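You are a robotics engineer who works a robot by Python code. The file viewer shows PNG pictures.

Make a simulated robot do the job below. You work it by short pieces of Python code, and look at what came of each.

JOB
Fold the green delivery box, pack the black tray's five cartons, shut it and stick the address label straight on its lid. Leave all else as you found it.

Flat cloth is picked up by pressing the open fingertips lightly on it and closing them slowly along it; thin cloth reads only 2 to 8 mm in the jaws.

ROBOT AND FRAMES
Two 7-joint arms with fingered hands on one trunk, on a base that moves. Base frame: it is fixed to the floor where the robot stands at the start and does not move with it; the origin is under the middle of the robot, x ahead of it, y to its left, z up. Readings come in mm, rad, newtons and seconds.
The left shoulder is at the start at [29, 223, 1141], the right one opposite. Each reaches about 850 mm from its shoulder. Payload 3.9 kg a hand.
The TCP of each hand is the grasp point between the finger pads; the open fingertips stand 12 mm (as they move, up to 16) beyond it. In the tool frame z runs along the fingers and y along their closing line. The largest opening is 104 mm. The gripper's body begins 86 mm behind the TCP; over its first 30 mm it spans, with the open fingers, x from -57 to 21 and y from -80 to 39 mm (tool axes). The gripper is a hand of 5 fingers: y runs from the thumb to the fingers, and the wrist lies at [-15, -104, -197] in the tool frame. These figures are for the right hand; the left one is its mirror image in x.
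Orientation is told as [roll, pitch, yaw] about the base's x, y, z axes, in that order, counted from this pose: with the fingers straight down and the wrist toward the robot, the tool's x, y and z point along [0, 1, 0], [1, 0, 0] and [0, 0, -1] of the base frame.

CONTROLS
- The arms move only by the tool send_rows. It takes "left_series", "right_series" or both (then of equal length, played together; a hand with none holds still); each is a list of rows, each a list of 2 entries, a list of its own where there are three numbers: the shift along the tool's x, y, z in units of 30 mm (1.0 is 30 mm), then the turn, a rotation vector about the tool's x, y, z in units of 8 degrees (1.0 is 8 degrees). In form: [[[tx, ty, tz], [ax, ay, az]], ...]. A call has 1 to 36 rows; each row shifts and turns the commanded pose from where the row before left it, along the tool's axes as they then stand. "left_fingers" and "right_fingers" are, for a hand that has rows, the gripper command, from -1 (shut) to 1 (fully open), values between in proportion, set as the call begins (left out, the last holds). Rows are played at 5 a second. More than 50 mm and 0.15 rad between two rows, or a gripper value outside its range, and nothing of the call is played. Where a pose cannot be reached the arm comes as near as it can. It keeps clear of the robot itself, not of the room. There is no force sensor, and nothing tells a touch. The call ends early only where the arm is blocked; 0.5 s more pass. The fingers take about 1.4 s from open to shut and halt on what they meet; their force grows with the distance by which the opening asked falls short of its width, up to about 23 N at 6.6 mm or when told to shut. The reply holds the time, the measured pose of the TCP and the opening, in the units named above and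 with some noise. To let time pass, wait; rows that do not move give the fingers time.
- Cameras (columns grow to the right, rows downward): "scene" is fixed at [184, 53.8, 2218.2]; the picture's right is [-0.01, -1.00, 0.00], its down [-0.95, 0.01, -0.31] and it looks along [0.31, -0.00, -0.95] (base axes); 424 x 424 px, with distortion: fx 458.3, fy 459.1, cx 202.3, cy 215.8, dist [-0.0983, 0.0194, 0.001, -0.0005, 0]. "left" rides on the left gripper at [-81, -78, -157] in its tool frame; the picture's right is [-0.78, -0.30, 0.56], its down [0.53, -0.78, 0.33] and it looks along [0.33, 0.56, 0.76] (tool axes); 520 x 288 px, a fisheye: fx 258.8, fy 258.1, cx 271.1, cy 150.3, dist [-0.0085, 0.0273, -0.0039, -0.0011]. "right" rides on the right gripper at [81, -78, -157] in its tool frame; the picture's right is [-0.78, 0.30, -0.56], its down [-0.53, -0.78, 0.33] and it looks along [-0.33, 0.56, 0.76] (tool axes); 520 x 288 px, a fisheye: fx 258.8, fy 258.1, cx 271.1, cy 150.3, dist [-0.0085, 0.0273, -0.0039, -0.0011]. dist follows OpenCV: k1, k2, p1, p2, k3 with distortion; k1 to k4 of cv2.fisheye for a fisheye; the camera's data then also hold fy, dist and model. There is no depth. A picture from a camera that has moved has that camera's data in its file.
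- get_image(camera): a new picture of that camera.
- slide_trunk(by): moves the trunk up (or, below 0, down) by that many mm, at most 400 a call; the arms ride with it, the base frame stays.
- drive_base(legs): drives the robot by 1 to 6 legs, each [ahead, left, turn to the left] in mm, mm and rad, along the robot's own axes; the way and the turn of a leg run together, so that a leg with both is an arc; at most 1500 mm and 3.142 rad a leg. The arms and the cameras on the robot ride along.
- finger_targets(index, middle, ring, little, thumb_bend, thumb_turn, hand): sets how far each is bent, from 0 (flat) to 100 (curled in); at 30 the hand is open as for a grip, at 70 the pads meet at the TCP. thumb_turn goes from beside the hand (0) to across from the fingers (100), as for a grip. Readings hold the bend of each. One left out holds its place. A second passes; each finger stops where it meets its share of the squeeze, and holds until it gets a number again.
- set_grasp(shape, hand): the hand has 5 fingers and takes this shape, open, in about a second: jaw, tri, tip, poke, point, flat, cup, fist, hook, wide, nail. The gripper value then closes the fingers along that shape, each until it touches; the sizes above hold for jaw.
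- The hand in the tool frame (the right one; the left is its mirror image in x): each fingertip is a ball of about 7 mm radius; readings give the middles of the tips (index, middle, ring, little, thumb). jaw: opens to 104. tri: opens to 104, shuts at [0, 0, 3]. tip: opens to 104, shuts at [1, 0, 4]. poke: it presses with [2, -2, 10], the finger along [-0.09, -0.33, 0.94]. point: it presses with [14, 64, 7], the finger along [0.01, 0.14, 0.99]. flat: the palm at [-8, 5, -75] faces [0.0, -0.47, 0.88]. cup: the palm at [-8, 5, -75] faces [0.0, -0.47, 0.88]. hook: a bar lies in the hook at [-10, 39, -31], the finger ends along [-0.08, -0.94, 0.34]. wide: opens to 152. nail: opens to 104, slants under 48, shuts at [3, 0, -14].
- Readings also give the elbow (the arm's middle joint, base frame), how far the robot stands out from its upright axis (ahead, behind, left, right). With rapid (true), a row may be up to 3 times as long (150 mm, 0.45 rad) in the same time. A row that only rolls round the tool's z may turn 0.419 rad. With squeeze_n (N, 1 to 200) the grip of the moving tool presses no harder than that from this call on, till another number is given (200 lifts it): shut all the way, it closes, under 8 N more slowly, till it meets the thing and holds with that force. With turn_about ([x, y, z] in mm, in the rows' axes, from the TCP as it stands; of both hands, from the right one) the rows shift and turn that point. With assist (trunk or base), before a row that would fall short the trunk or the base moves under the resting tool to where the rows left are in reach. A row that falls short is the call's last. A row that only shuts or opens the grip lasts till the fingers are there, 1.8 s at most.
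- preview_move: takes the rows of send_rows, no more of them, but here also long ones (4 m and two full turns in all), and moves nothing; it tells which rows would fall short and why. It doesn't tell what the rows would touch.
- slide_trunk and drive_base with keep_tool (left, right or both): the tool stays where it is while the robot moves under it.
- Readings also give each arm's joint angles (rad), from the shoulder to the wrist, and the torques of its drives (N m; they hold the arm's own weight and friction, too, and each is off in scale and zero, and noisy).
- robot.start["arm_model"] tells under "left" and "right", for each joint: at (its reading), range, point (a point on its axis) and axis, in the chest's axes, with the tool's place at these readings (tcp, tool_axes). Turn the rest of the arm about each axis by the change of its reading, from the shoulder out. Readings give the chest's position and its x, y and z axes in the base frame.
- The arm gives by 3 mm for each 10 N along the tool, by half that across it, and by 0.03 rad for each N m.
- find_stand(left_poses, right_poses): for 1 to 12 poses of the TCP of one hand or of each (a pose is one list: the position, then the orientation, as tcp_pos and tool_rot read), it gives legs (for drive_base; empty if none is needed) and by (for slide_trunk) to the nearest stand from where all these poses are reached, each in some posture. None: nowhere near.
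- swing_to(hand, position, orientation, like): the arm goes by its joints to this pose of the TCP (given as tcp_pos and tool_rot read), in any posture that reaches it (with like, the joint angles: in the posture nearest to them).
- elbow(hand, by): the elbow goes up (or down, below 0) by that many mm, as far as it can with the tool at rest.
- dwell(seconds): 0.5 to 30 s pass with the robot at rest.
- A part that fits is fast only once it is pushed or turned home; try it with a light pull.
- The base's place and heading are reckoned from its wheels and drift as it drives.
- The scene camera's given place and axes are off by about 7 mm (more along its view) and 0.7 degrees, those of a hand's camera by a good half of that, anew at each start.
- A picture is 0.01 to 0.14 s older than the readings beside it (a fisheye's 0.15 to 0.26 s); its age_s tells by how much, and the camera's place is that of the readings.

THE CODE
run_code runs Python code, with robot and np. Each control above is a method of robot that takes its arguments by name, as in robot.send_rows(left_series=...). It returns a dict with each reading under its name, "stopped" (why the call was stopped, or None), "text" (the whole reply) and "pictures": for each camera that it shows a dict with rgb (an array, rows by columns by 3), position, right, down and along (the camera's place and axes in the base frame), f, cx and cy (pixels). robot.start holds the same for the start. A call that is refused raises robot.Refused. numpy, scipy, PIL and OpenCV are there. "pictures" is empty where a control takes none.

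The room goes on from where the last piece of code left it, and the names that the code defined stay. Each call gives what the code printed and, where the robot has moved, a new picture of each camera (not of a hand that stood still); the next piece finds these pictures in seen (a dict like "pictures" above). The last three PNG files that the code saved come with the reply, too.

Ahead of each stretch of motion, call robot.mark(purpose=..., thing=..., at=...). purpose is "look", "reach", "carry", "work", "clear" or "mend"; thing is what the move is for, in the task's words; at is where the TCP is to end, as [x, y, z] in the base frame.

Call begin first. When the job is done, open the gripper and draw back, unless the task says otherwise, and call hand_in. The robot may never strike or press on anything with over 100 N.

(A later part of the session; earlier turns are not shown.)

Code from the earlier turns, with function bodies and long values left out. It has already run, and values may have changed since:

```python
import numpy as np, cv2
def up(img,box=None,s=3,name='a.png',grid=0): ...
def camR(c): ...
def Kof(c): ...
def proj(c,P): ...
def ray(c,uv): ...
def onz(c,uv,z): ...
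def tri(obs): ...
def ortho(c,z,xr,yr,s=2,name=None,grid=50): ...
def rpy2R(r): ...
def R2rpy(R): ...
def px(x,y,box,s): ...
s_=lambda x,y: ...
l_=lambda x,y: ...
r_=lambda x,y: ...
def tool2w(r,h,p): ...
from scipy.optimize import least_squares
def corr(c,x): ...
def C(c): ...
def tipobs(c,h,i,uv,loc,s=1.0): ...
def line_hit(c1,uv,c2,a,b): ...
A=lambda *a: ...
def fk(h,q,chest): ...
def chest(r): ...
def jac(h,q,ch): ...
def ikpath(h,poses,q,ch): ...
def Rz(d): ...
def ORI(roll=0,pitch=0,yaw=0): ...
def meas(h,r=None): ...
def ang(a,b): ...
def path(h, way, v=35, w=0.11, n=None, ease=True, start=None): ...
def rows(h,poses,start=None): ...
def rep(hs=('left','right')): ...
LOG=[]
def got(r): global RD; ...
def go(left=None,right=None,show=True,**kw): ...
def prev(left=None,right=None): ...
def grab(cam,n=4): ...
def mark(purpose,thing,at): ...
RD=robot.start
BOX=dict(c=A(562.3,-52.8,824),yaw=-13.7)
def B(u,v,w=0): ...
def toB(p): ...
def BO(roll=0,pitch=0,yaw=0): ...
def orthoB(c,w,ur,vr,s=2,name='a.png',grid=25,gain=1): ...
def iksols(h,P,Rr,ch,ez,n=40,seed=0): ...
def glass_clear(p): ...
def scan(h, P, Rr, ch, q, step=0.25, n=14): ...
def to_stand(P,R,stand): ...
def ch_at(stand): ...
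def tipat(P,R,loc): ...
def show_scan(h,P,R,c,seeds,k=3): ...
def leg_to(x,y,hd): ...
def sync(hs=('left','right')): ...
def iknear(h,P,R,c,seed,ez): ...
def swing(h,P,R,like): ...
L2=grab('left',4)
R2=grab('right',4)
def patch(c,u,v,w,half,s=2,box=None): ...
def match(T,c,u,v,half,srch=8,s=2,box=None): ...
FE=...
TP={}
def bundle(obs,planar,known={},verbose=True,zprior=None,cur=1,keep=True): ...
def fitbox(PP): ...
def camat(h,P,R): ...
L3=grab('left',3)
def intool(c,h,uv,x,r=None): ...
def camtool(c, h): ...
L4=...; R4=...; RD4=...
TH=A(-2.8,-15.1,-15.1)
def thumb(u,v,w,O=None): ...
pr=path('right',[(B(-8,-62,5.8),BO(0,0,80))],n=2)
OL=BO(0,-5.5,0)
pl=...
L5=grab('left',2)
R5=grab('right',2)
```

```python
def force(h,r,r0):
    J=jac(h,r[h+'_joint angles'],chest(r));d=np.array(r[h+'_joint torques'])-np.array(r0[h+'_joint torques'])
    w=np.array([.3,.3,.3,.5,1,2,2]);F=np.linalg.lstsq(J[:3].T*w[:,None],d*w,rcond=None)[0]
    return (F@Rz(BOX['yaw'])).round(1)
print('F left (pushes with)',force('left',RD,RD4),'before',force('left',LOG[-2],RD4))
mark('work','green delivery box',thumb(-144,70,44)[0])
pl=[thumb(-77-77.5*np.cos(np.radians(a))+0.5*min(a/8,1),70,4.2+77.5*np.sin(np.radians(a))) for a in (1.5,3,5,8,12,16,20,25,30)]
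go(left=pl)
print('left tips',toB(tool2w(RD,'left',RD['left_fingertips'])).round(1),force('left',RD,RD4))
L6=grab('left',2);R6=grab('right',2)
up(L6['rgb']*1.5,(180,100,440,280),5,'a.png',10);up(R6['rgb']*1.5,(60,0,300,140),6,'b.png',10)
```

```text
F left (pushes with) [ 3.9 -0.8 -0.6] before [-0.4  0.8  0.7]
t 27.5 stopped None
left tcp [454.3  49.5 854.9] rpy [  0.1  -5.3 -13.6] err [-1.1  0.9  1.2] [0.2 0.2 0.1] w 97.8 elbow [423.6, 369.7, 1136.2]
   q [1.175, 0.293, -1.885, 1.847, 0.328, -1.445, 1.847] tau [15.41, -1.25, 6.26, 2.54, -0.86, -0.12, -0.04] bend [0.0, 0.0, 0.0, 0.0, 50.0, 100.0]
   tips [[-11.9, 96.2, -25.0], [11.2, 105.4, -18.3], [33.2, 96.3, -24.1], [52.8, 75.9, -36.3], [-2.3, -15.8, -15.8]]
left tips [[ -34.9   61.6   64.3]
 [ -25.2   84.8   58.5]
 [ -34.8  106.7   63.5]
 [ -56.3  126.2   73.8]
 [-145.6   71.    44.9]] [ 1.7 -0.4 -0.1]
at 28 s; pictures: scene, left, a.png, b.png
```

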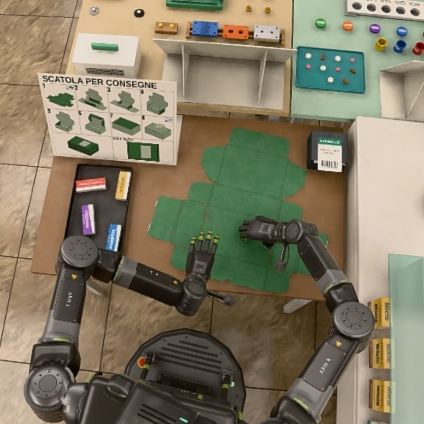

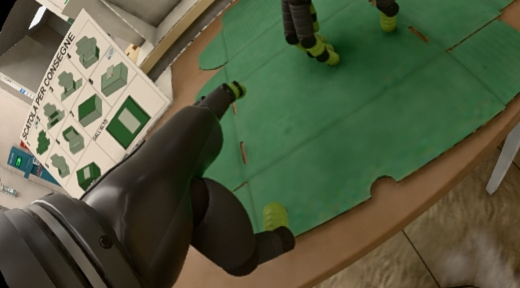

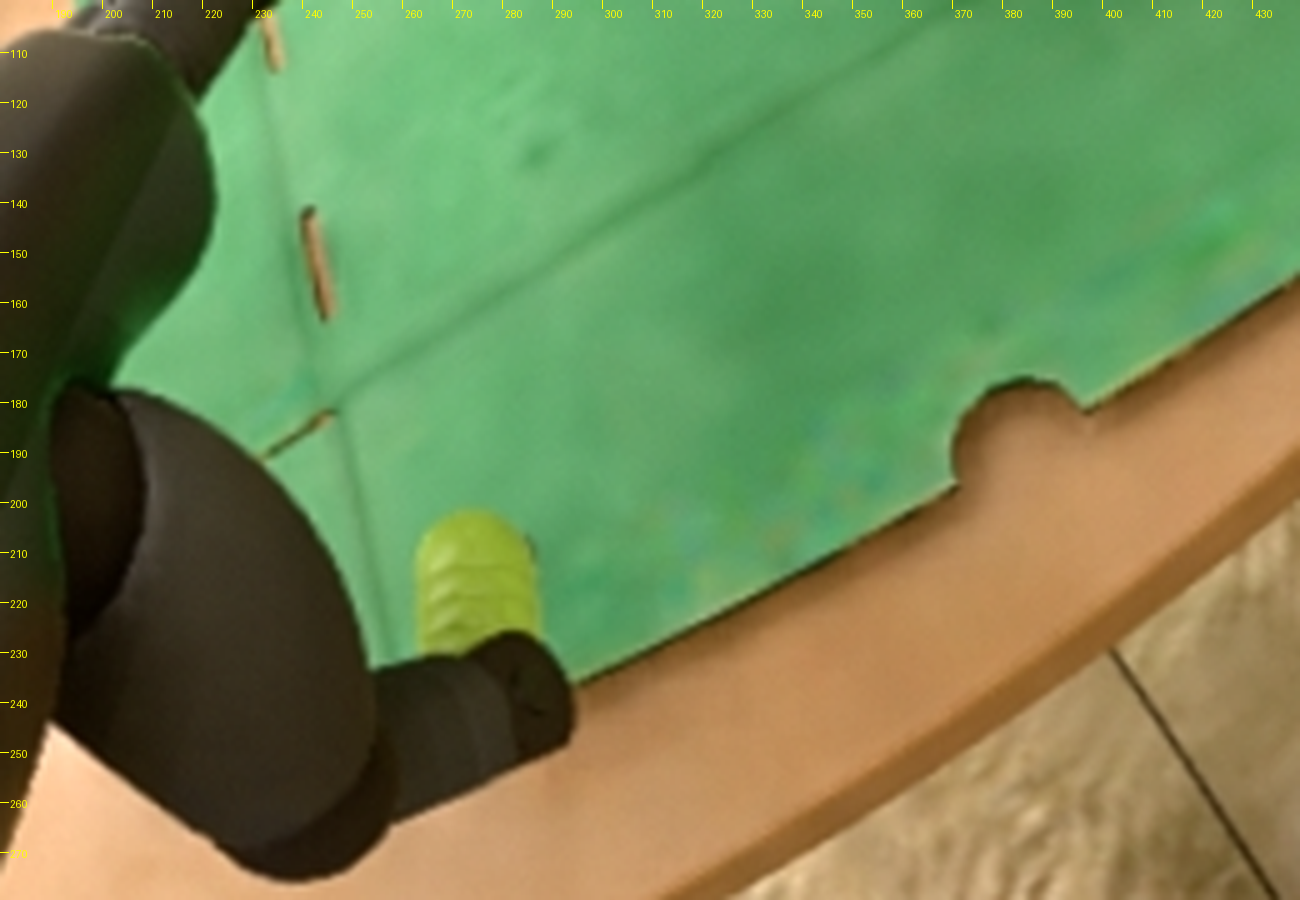

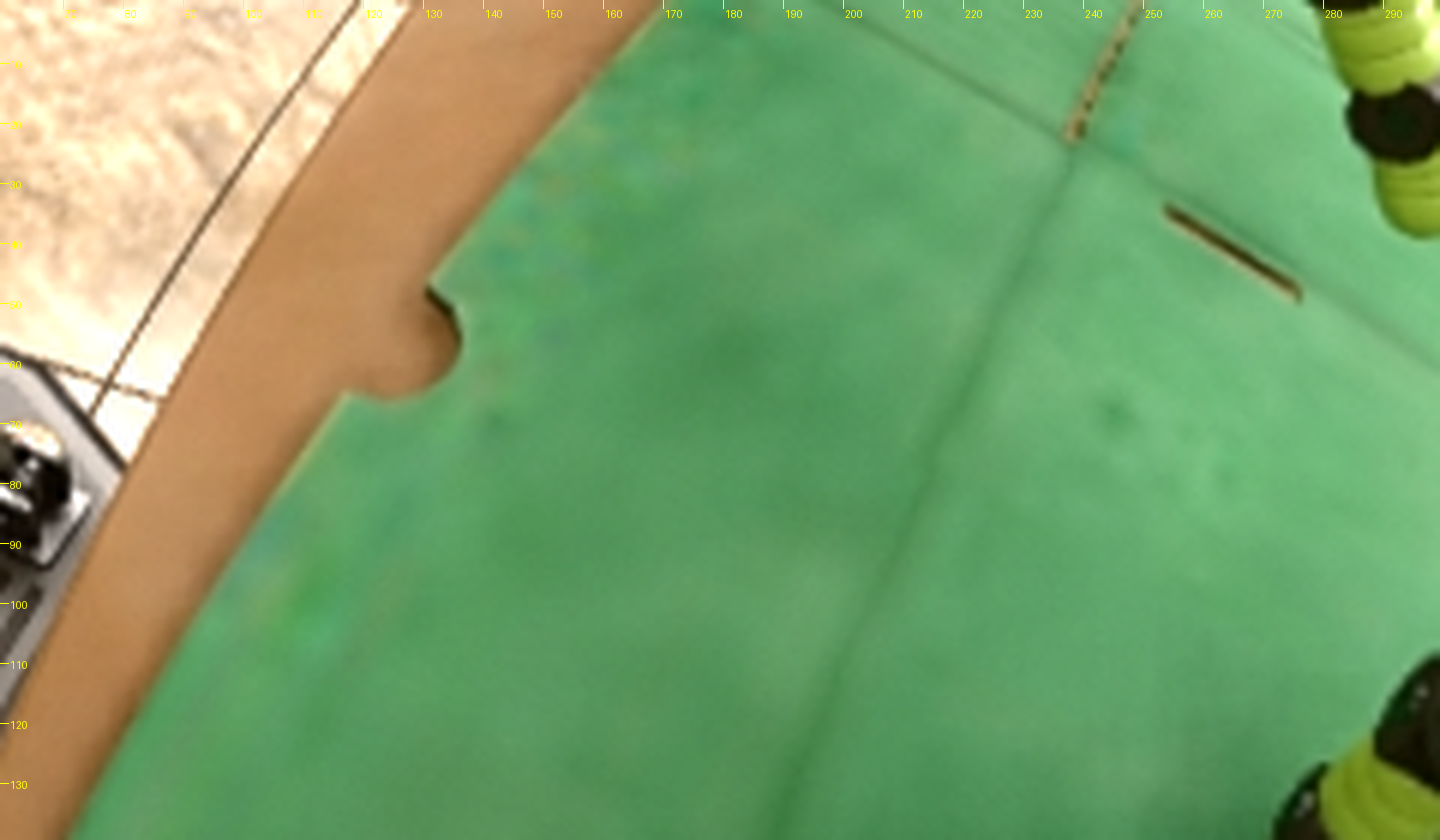

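```python
def locate(cs,keys=None,srch=8,thr=.85,apply=True):
    X=[];Y=[]
    for c in cs:
        for k in keys or FE:
            u,v,hf=FE[k];m=match(TP[k],c,u,v,hf,srch)
            if m and m[1]>thr: X.append((u,v));Y.append((m[2],m[3]));print(c['name'],k,np.round(m[1:],1),end='; ')
    X=np.array(X,float);Y=np.array(Y)
    M=np.zeros((2*len(X),3));M[0::2,0]=1;M[1::2,1]=1;M[0::2,2]=-X[:,1];M[1::2,2]=X[:,0]
    s=least_squares(lambda s:M@s-Y.ravel(),np.zeros(3),loss='soft_l1',x_scale=[1,1,.01]).x
    print('\nshift',s[:2].round(1),'turn',np.degrees(s[2]).round(2))
    if apply: BOX['c']=B(s[0],s[1]);BOX['yaw']+=np.degrees(s[2])
    return s
locate([L6,R6]);print(BOX)
OL=BO(0,-5,0)
mark('mend','green delivery box',thumb(-164,55,1)[0])
pl=path('left',[thumb(-163,58,20),thumb(-164,55,7)],v=15)+[thumb(-164,55,4),thumb(-164,55,1.2)]
go(left=pl)
print('left tips',toB(tool2w(RD,'left',RD['left_fingertips'])).round(1),force('left',RD,RD4))
```

```text
left slotLF [1.  6.8 1.3]; left slotRF [0.9 2.9 0. ]; left notch [0.9 4.6 1.4]; left earRF [ 1.   1.  -1.2]; left lidL [ 1.   4.7 -4.3]; right slotLB [ 1.   5.5 -4.2]; right slotLF [ 1.   5.6 -2.6]; right slotRF [ 0.9  1.4 -1.1]; right notch [1.  3.7 1. ]; right earLB [ 1.   4.9 -6.3]; right inLB [ 1.   6.8 -4.8]; right cLB [ 1.   3.8 -6.2]; 
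shift [ 3.6 -2.1] turn -0.78
{'c': array([564.70227829, -55.04803554, 824.3       ]), 'yaw': np.float64(-14.47960466042732)}
t 29.0 stopped None
left tcp [435.3  38.2 813.8] rpy [  0.1  -4.9 -14.4] err [-0.9  0.4  2. ] [0.1 0.1 0.1] w 97.1 elbow [410.2, 352.1, 1110.4]
   q [1.094, 0.23, -1.934, 1.751, 0.26, -1.408, 1.885] tau [13.37, -1.4, 4.66, 1.23, -0.68, -0.1, -0.06] bend [0.0, 0.0, 0.0, 0.0, 50.0, 100.0]
   tips [[-11.9, 96.2, -25.0], [11.2, 105.4, -18.3], [33.2, 96.3, -24.1], [52.8, 75.9, -36.3], [-1.9, -14.9, -16.1]]
left tips [[ -54.9   46.    22.6]
 [ -45.2   69.2   16.7]
 [ -54.7   91.2   21.8]
 [ -76.1  110.7   32.2]
 [-164.8   56.     4.3]] [ 3.5 -0.7 -6.1]
at 29 s; pictures: scene, left
```

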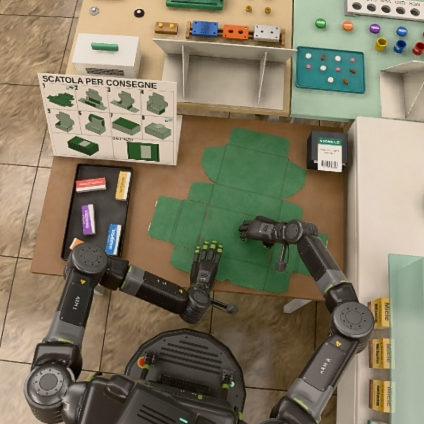

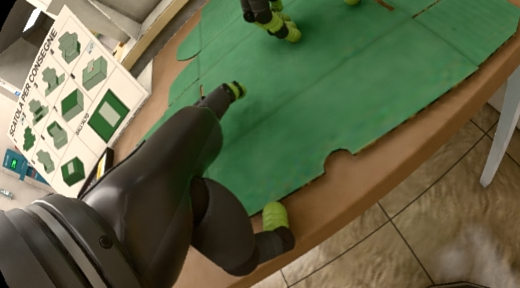

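```python
Ra=grab('right',2);RDa=RD
mark('mend','green delivery box',thumb(-152,55,1)[0])
pl=[thumb(u,55,1.0) for u in (-162,-160,-158,-156,-154,-152)]
go(left=pl)
print('left tips',toB(tool2w(RD,'left',RD['left_fingertips'])).round(1)[4],force('left',RD,RD4))
L5=grab('left',2);R5=grab('right',2);RD5=RD
locate([R5],apply=False);locate([Ra],apply=False)
up(L5['rgb']*1.5,(220,150,380,280),9,'a.png',10);up(R5['rgb']*1.7,(115,0,185,60),16,'b.png',10);up(Ra['rgb']*1.7,(115,0,185,60),16,'c.png',10)
```

```text
t 30.6 stopped None
left tcp [445.   34.7 814.6] rpy [  0.1  -4.7 -14.5] err [-2.8 -0.1  3. ] [ 0.2  0.3 -0. ] w 97.8 elbow [410.3, 349.0, 1109.4]
   q [1.1, 0.23, -1.92, 1.723, 0.274, -1.379, 1.864] tau [15.25, 0.23, 4.95, 0.26, -1.32, -0.16, 0.0] bend [0.0, 0.0, 0.0, 0.0, 50.0, 100.0]
   tips [[-11.9, 96.2, -25.0], [11.2, 105.4, -18.3], [33.2, 96.3, -24.1], [52.8, 75.9, -36.3], [-2.4, -16.2, -15.0]]
left tips [-155.7   54.5    3.9] [ 7.4 -1.3 -6.8]
right slotLB [ 0.9  1.6 -4.4]; right slotRF [ 0.9 -0.9 -0.4]; right notch [1.  3.2 1.6]; right earLB [ 1.   5.4 -7.3]; 
shift [ 1.3 -2.8] turn -1.37
right slotLB [ 1.  -0.5 -2.2]; right slotRF [ 0.9 -1.6  0.3]; right notch [ 1.  -0.5  0.5]; right earLB [ 1.  -2.2 -3.8]; right inLB [ 1.  -1.1 -2.6]; right flapL [ 1.  -3.8 -3.8]; right cLB [ 1.  -2.8 -3.4]; 
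shift [-2.2 -2.2] turn -0.25
at 31 s; pictures: scene, left, a.png, b.png, c.png
```

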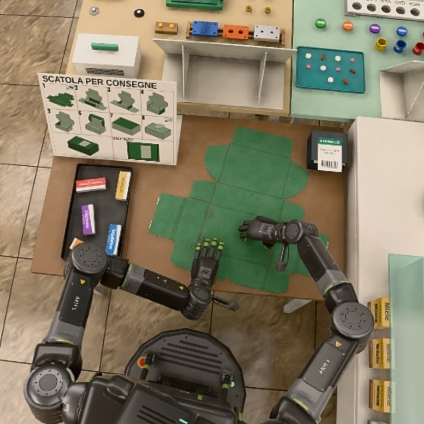

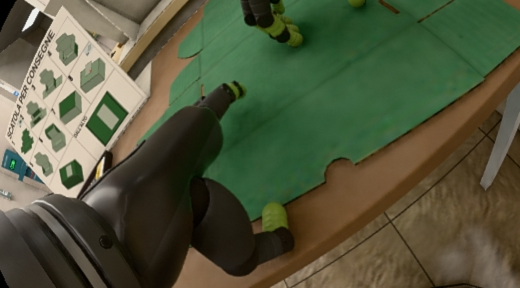

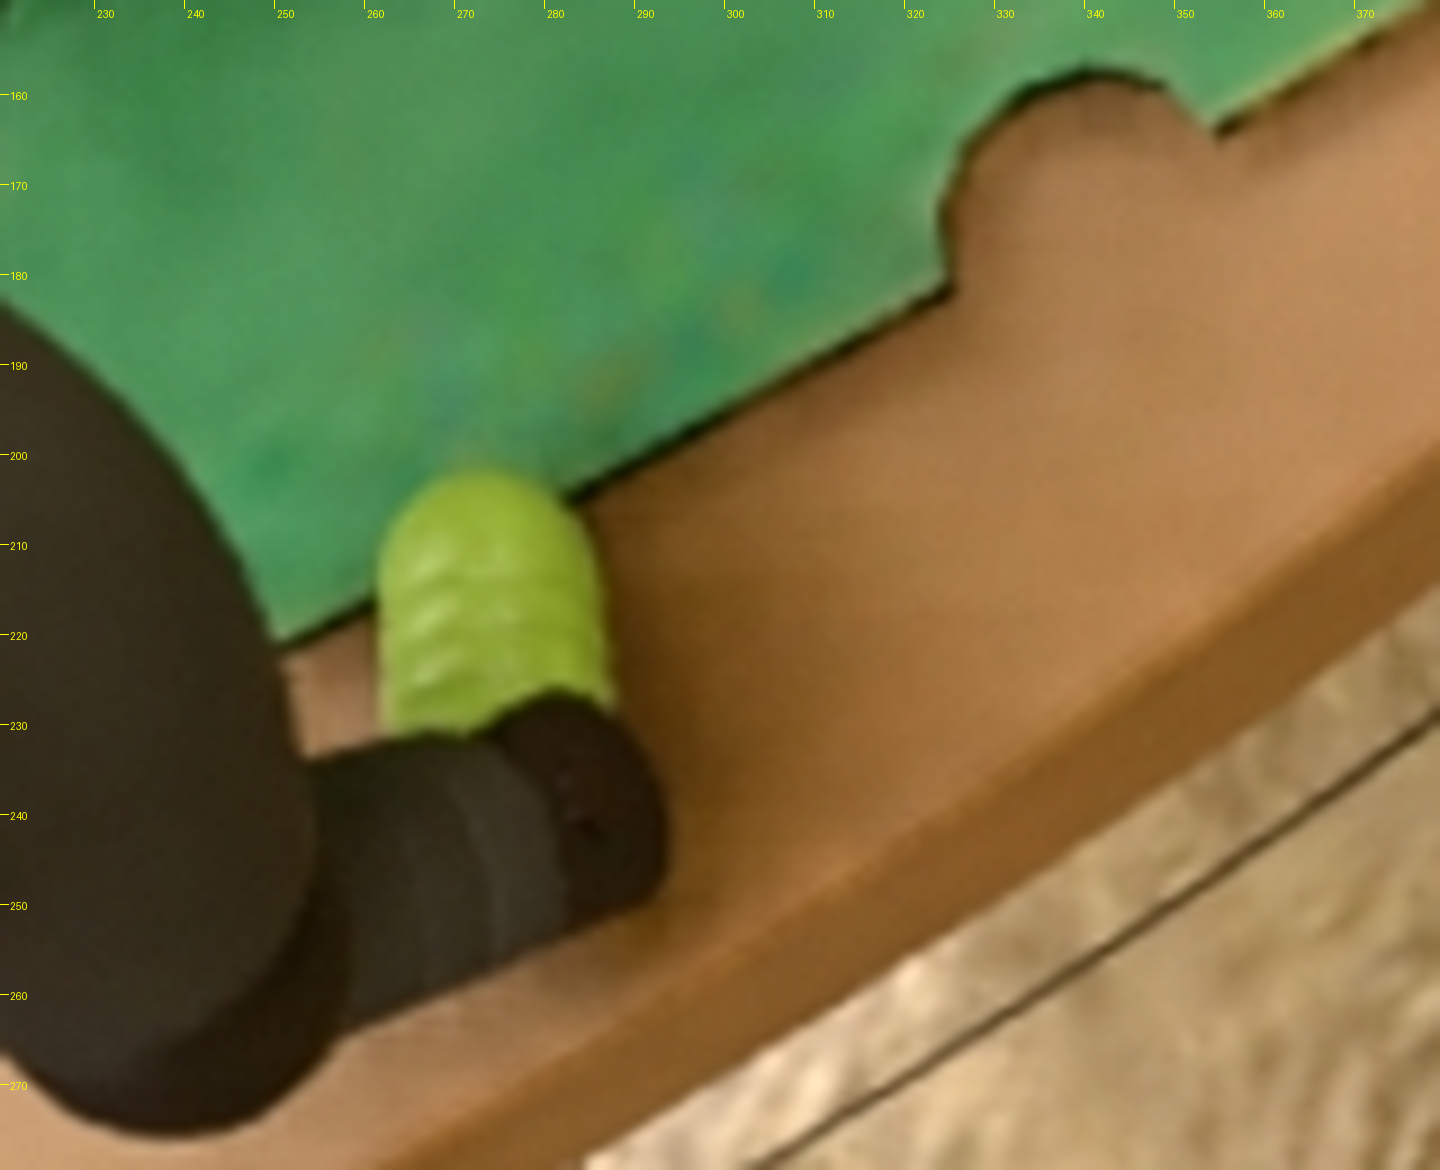

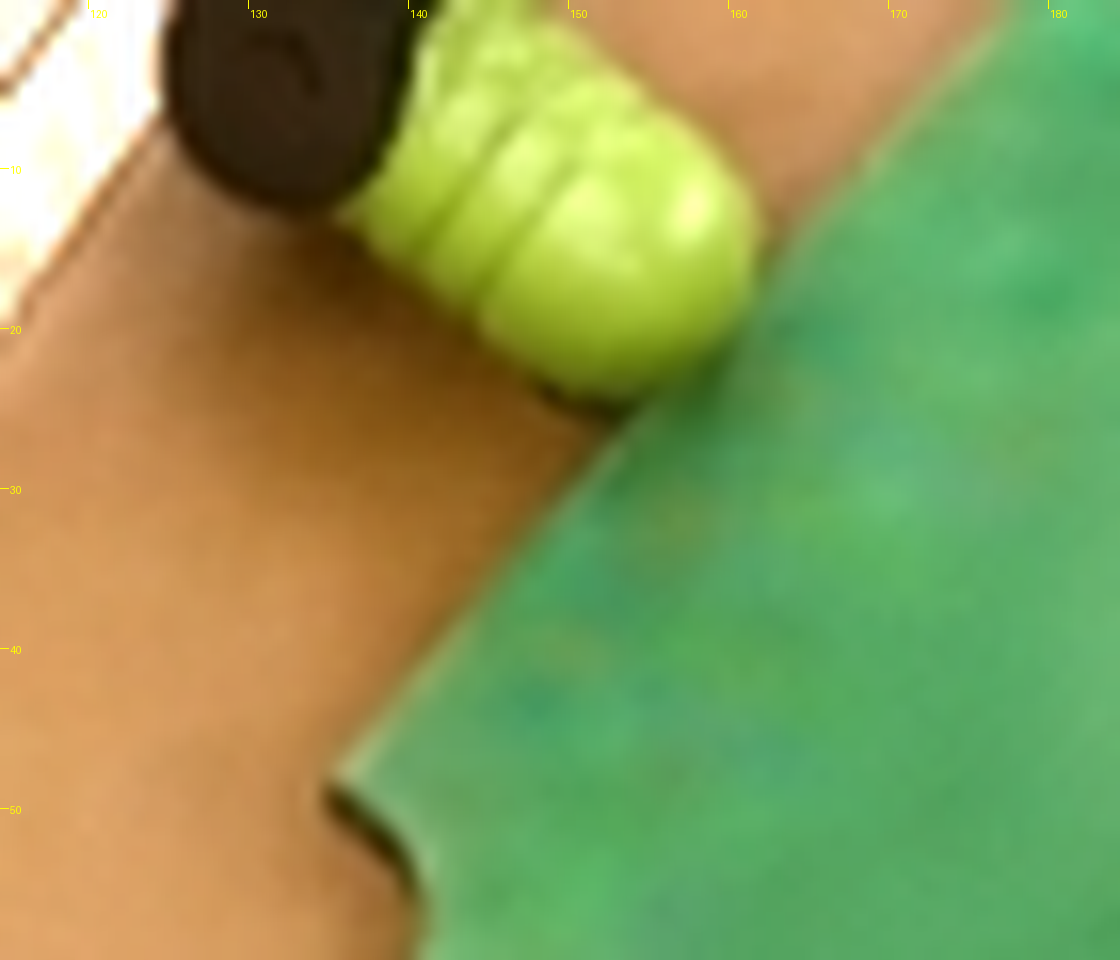

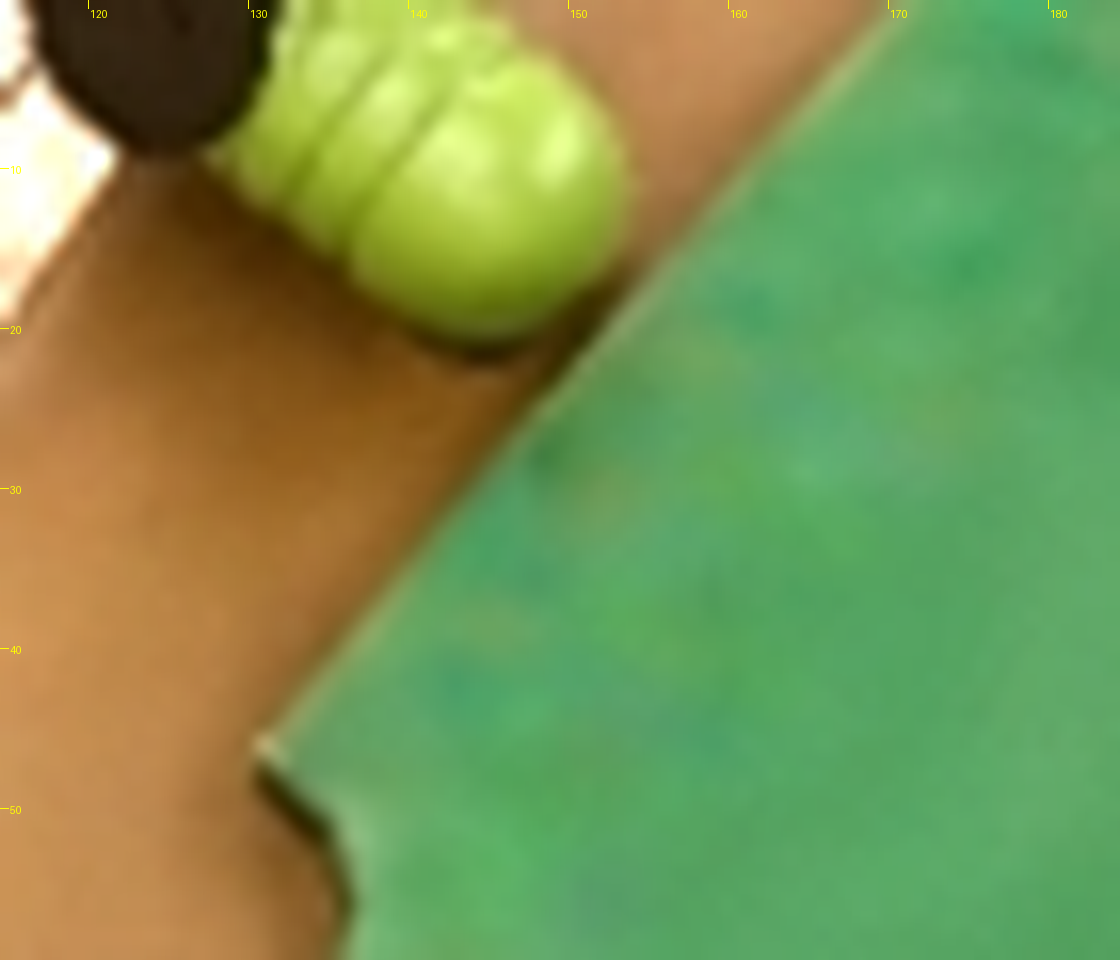

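```python
mark('mend','green delivery box',thumb(-149,55,20)[0])
pl=[thumb(u,55,w) for u,w in ((-152.5,3),(-152.3,4.5),(-151.8,6),(-151.3,8),(-150.7,11),(-150,15),(-149,20))]
go(left=pl)
print('left tips',toB(tool2w(RD,'left',RD['left_fingertips'])).round(1)[4],force('left',RD,RD4))
L5=grab('left',2);R5=grab('right',2)
up(L5['rgb']*1.5,(220,130,400,280),7,'a.png',10);up(R5['rgb']*1.7,(100,0,260,100),8,'b.png',10)
```

```text
t 32.4 stopped None
left tcp [451.1  32.1 830.6] rpy [  0.1  -4.9 -14.5] err [ 0.4 -2.   0. ] [ 0.1  0.1 -0. ] w 97.7 elbow [414.6, 352.7, 1124.8]
   q [1.136, 0.239, -1.909, 1.756, 0.304, -1.4, 1.855] tau [15.45, -0.89, 5.06, 3.23, -0.81, -0.34, 0.05] bend [0.0, 0.0, 0.0, 0.0, 50.0, 100.0]
   tips [[-11.9, 96.2, -25.0], [11.2, 105.4, -18.3], [33.2, 96.3, -24.1], [52.8, 75.9, -36.3], [-2.1, -15.7, -14.8]]
left tips [-148.7   53.9   19.7] [-0.   0.9  1.5]
at 32 s; pictures: scene, left, a.png, b.png
```

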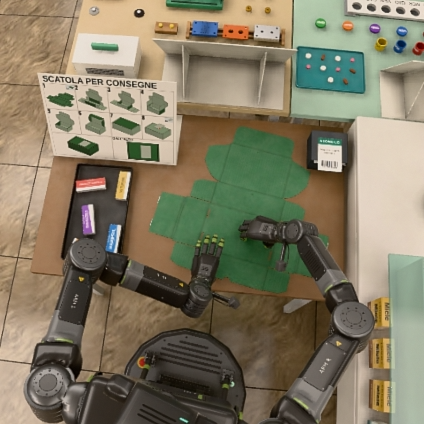

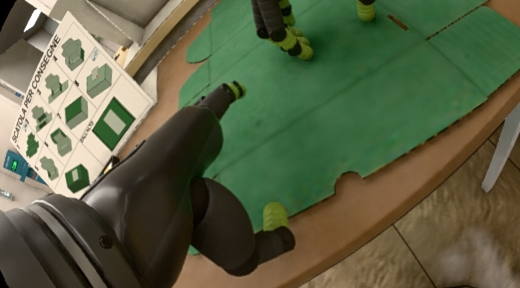

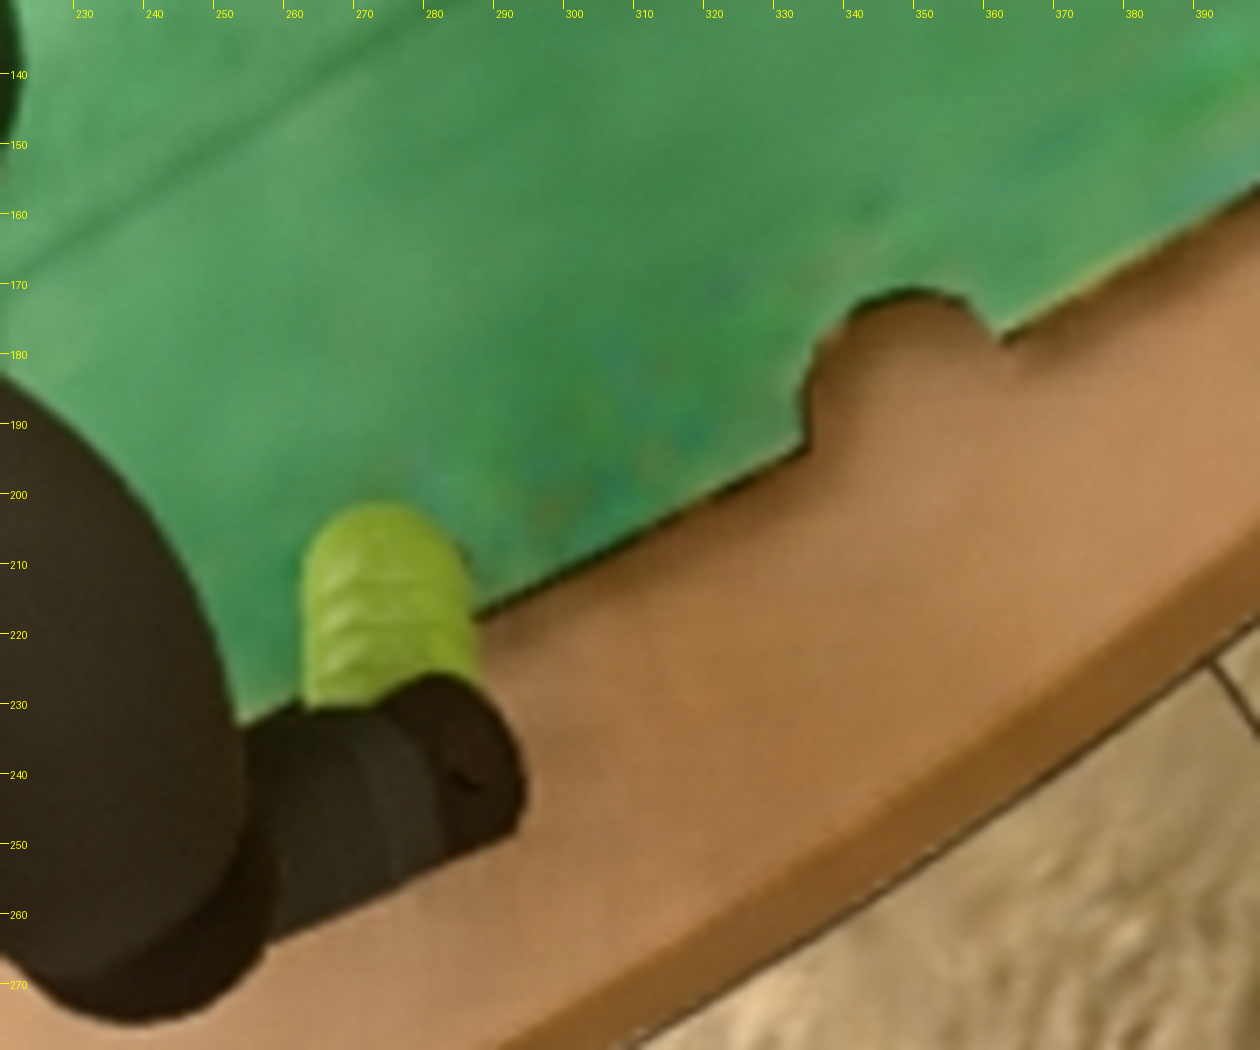

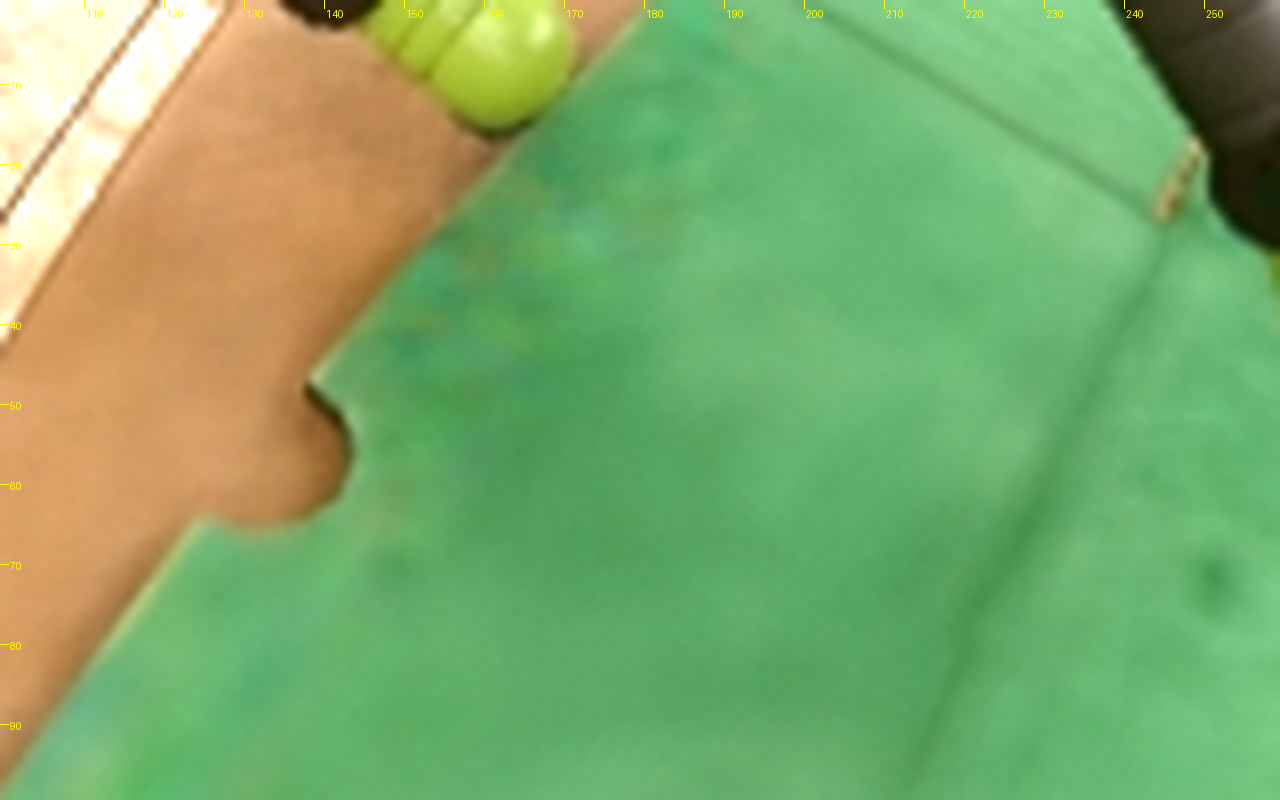

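```python
def inplane(c,uv,P,R,x):
    cc=C(c);o=(cc['position']-P)@R;d=ray(cc,uv)@R;t=(x-o[0])/d[0];return o+t*d
RD3=[l for l in LOG if abs(l['time']-17.9)<.06][0]
Pr_,Rr_=meas('right',RD3)
for nm,uv in (('PIP',(297,31)),('DIP',(311.3,45)),('tip',(321.3,51)),('prox',(288,0))): print(nm,inplane(L3,uv,Pr_,Rr_,6).round())
for nm,uv in (('thumb tip',(377.5,14.5)),('IP',(375,-2))): print(nm,inplane(L3,uv,Pr_,Rr_,0).round())
# table edge
def edge_pts(c,z=822.5):
    im=c['rgb'];out=[]
    return out
s=locate([L5,R5]);print(BOX)
ortho(C(L2),822.5,(340,470),(-250,200),3,'a.png',25);ortho(C(R2),822.5,(340,470),(-250,300),3,'b.png',25)
up(R2['rgb']*1.6,(0,0,170,100),8,'c.png',10)
```

```text
PIP [  6.  46. -33.]
DIP [ 6. 43. -9.]
tip [ 6. 38.  4.]
prox [  6.  34. -67.]
thumb tip [  0. -38.   1.]
IP [  0. -44. -18.]
left slotRF [0.9 1.8 0.9]; left notch [0.9 6.7 4.8]; left inLF [ 0.9 -6.3 -3.2]; right slotRF [ 0.9 -0.4 -0.3]; right notch [1.  5.3 3.9]; 
shift [2.5 0.8] turn -0.35
{'c': array([567.30461677, -54.91421934, 824.3       ]), 'yaw': np.float64(-14.827518068724181)}
at 32 s; pictures: a.png, b.png, c.png
```

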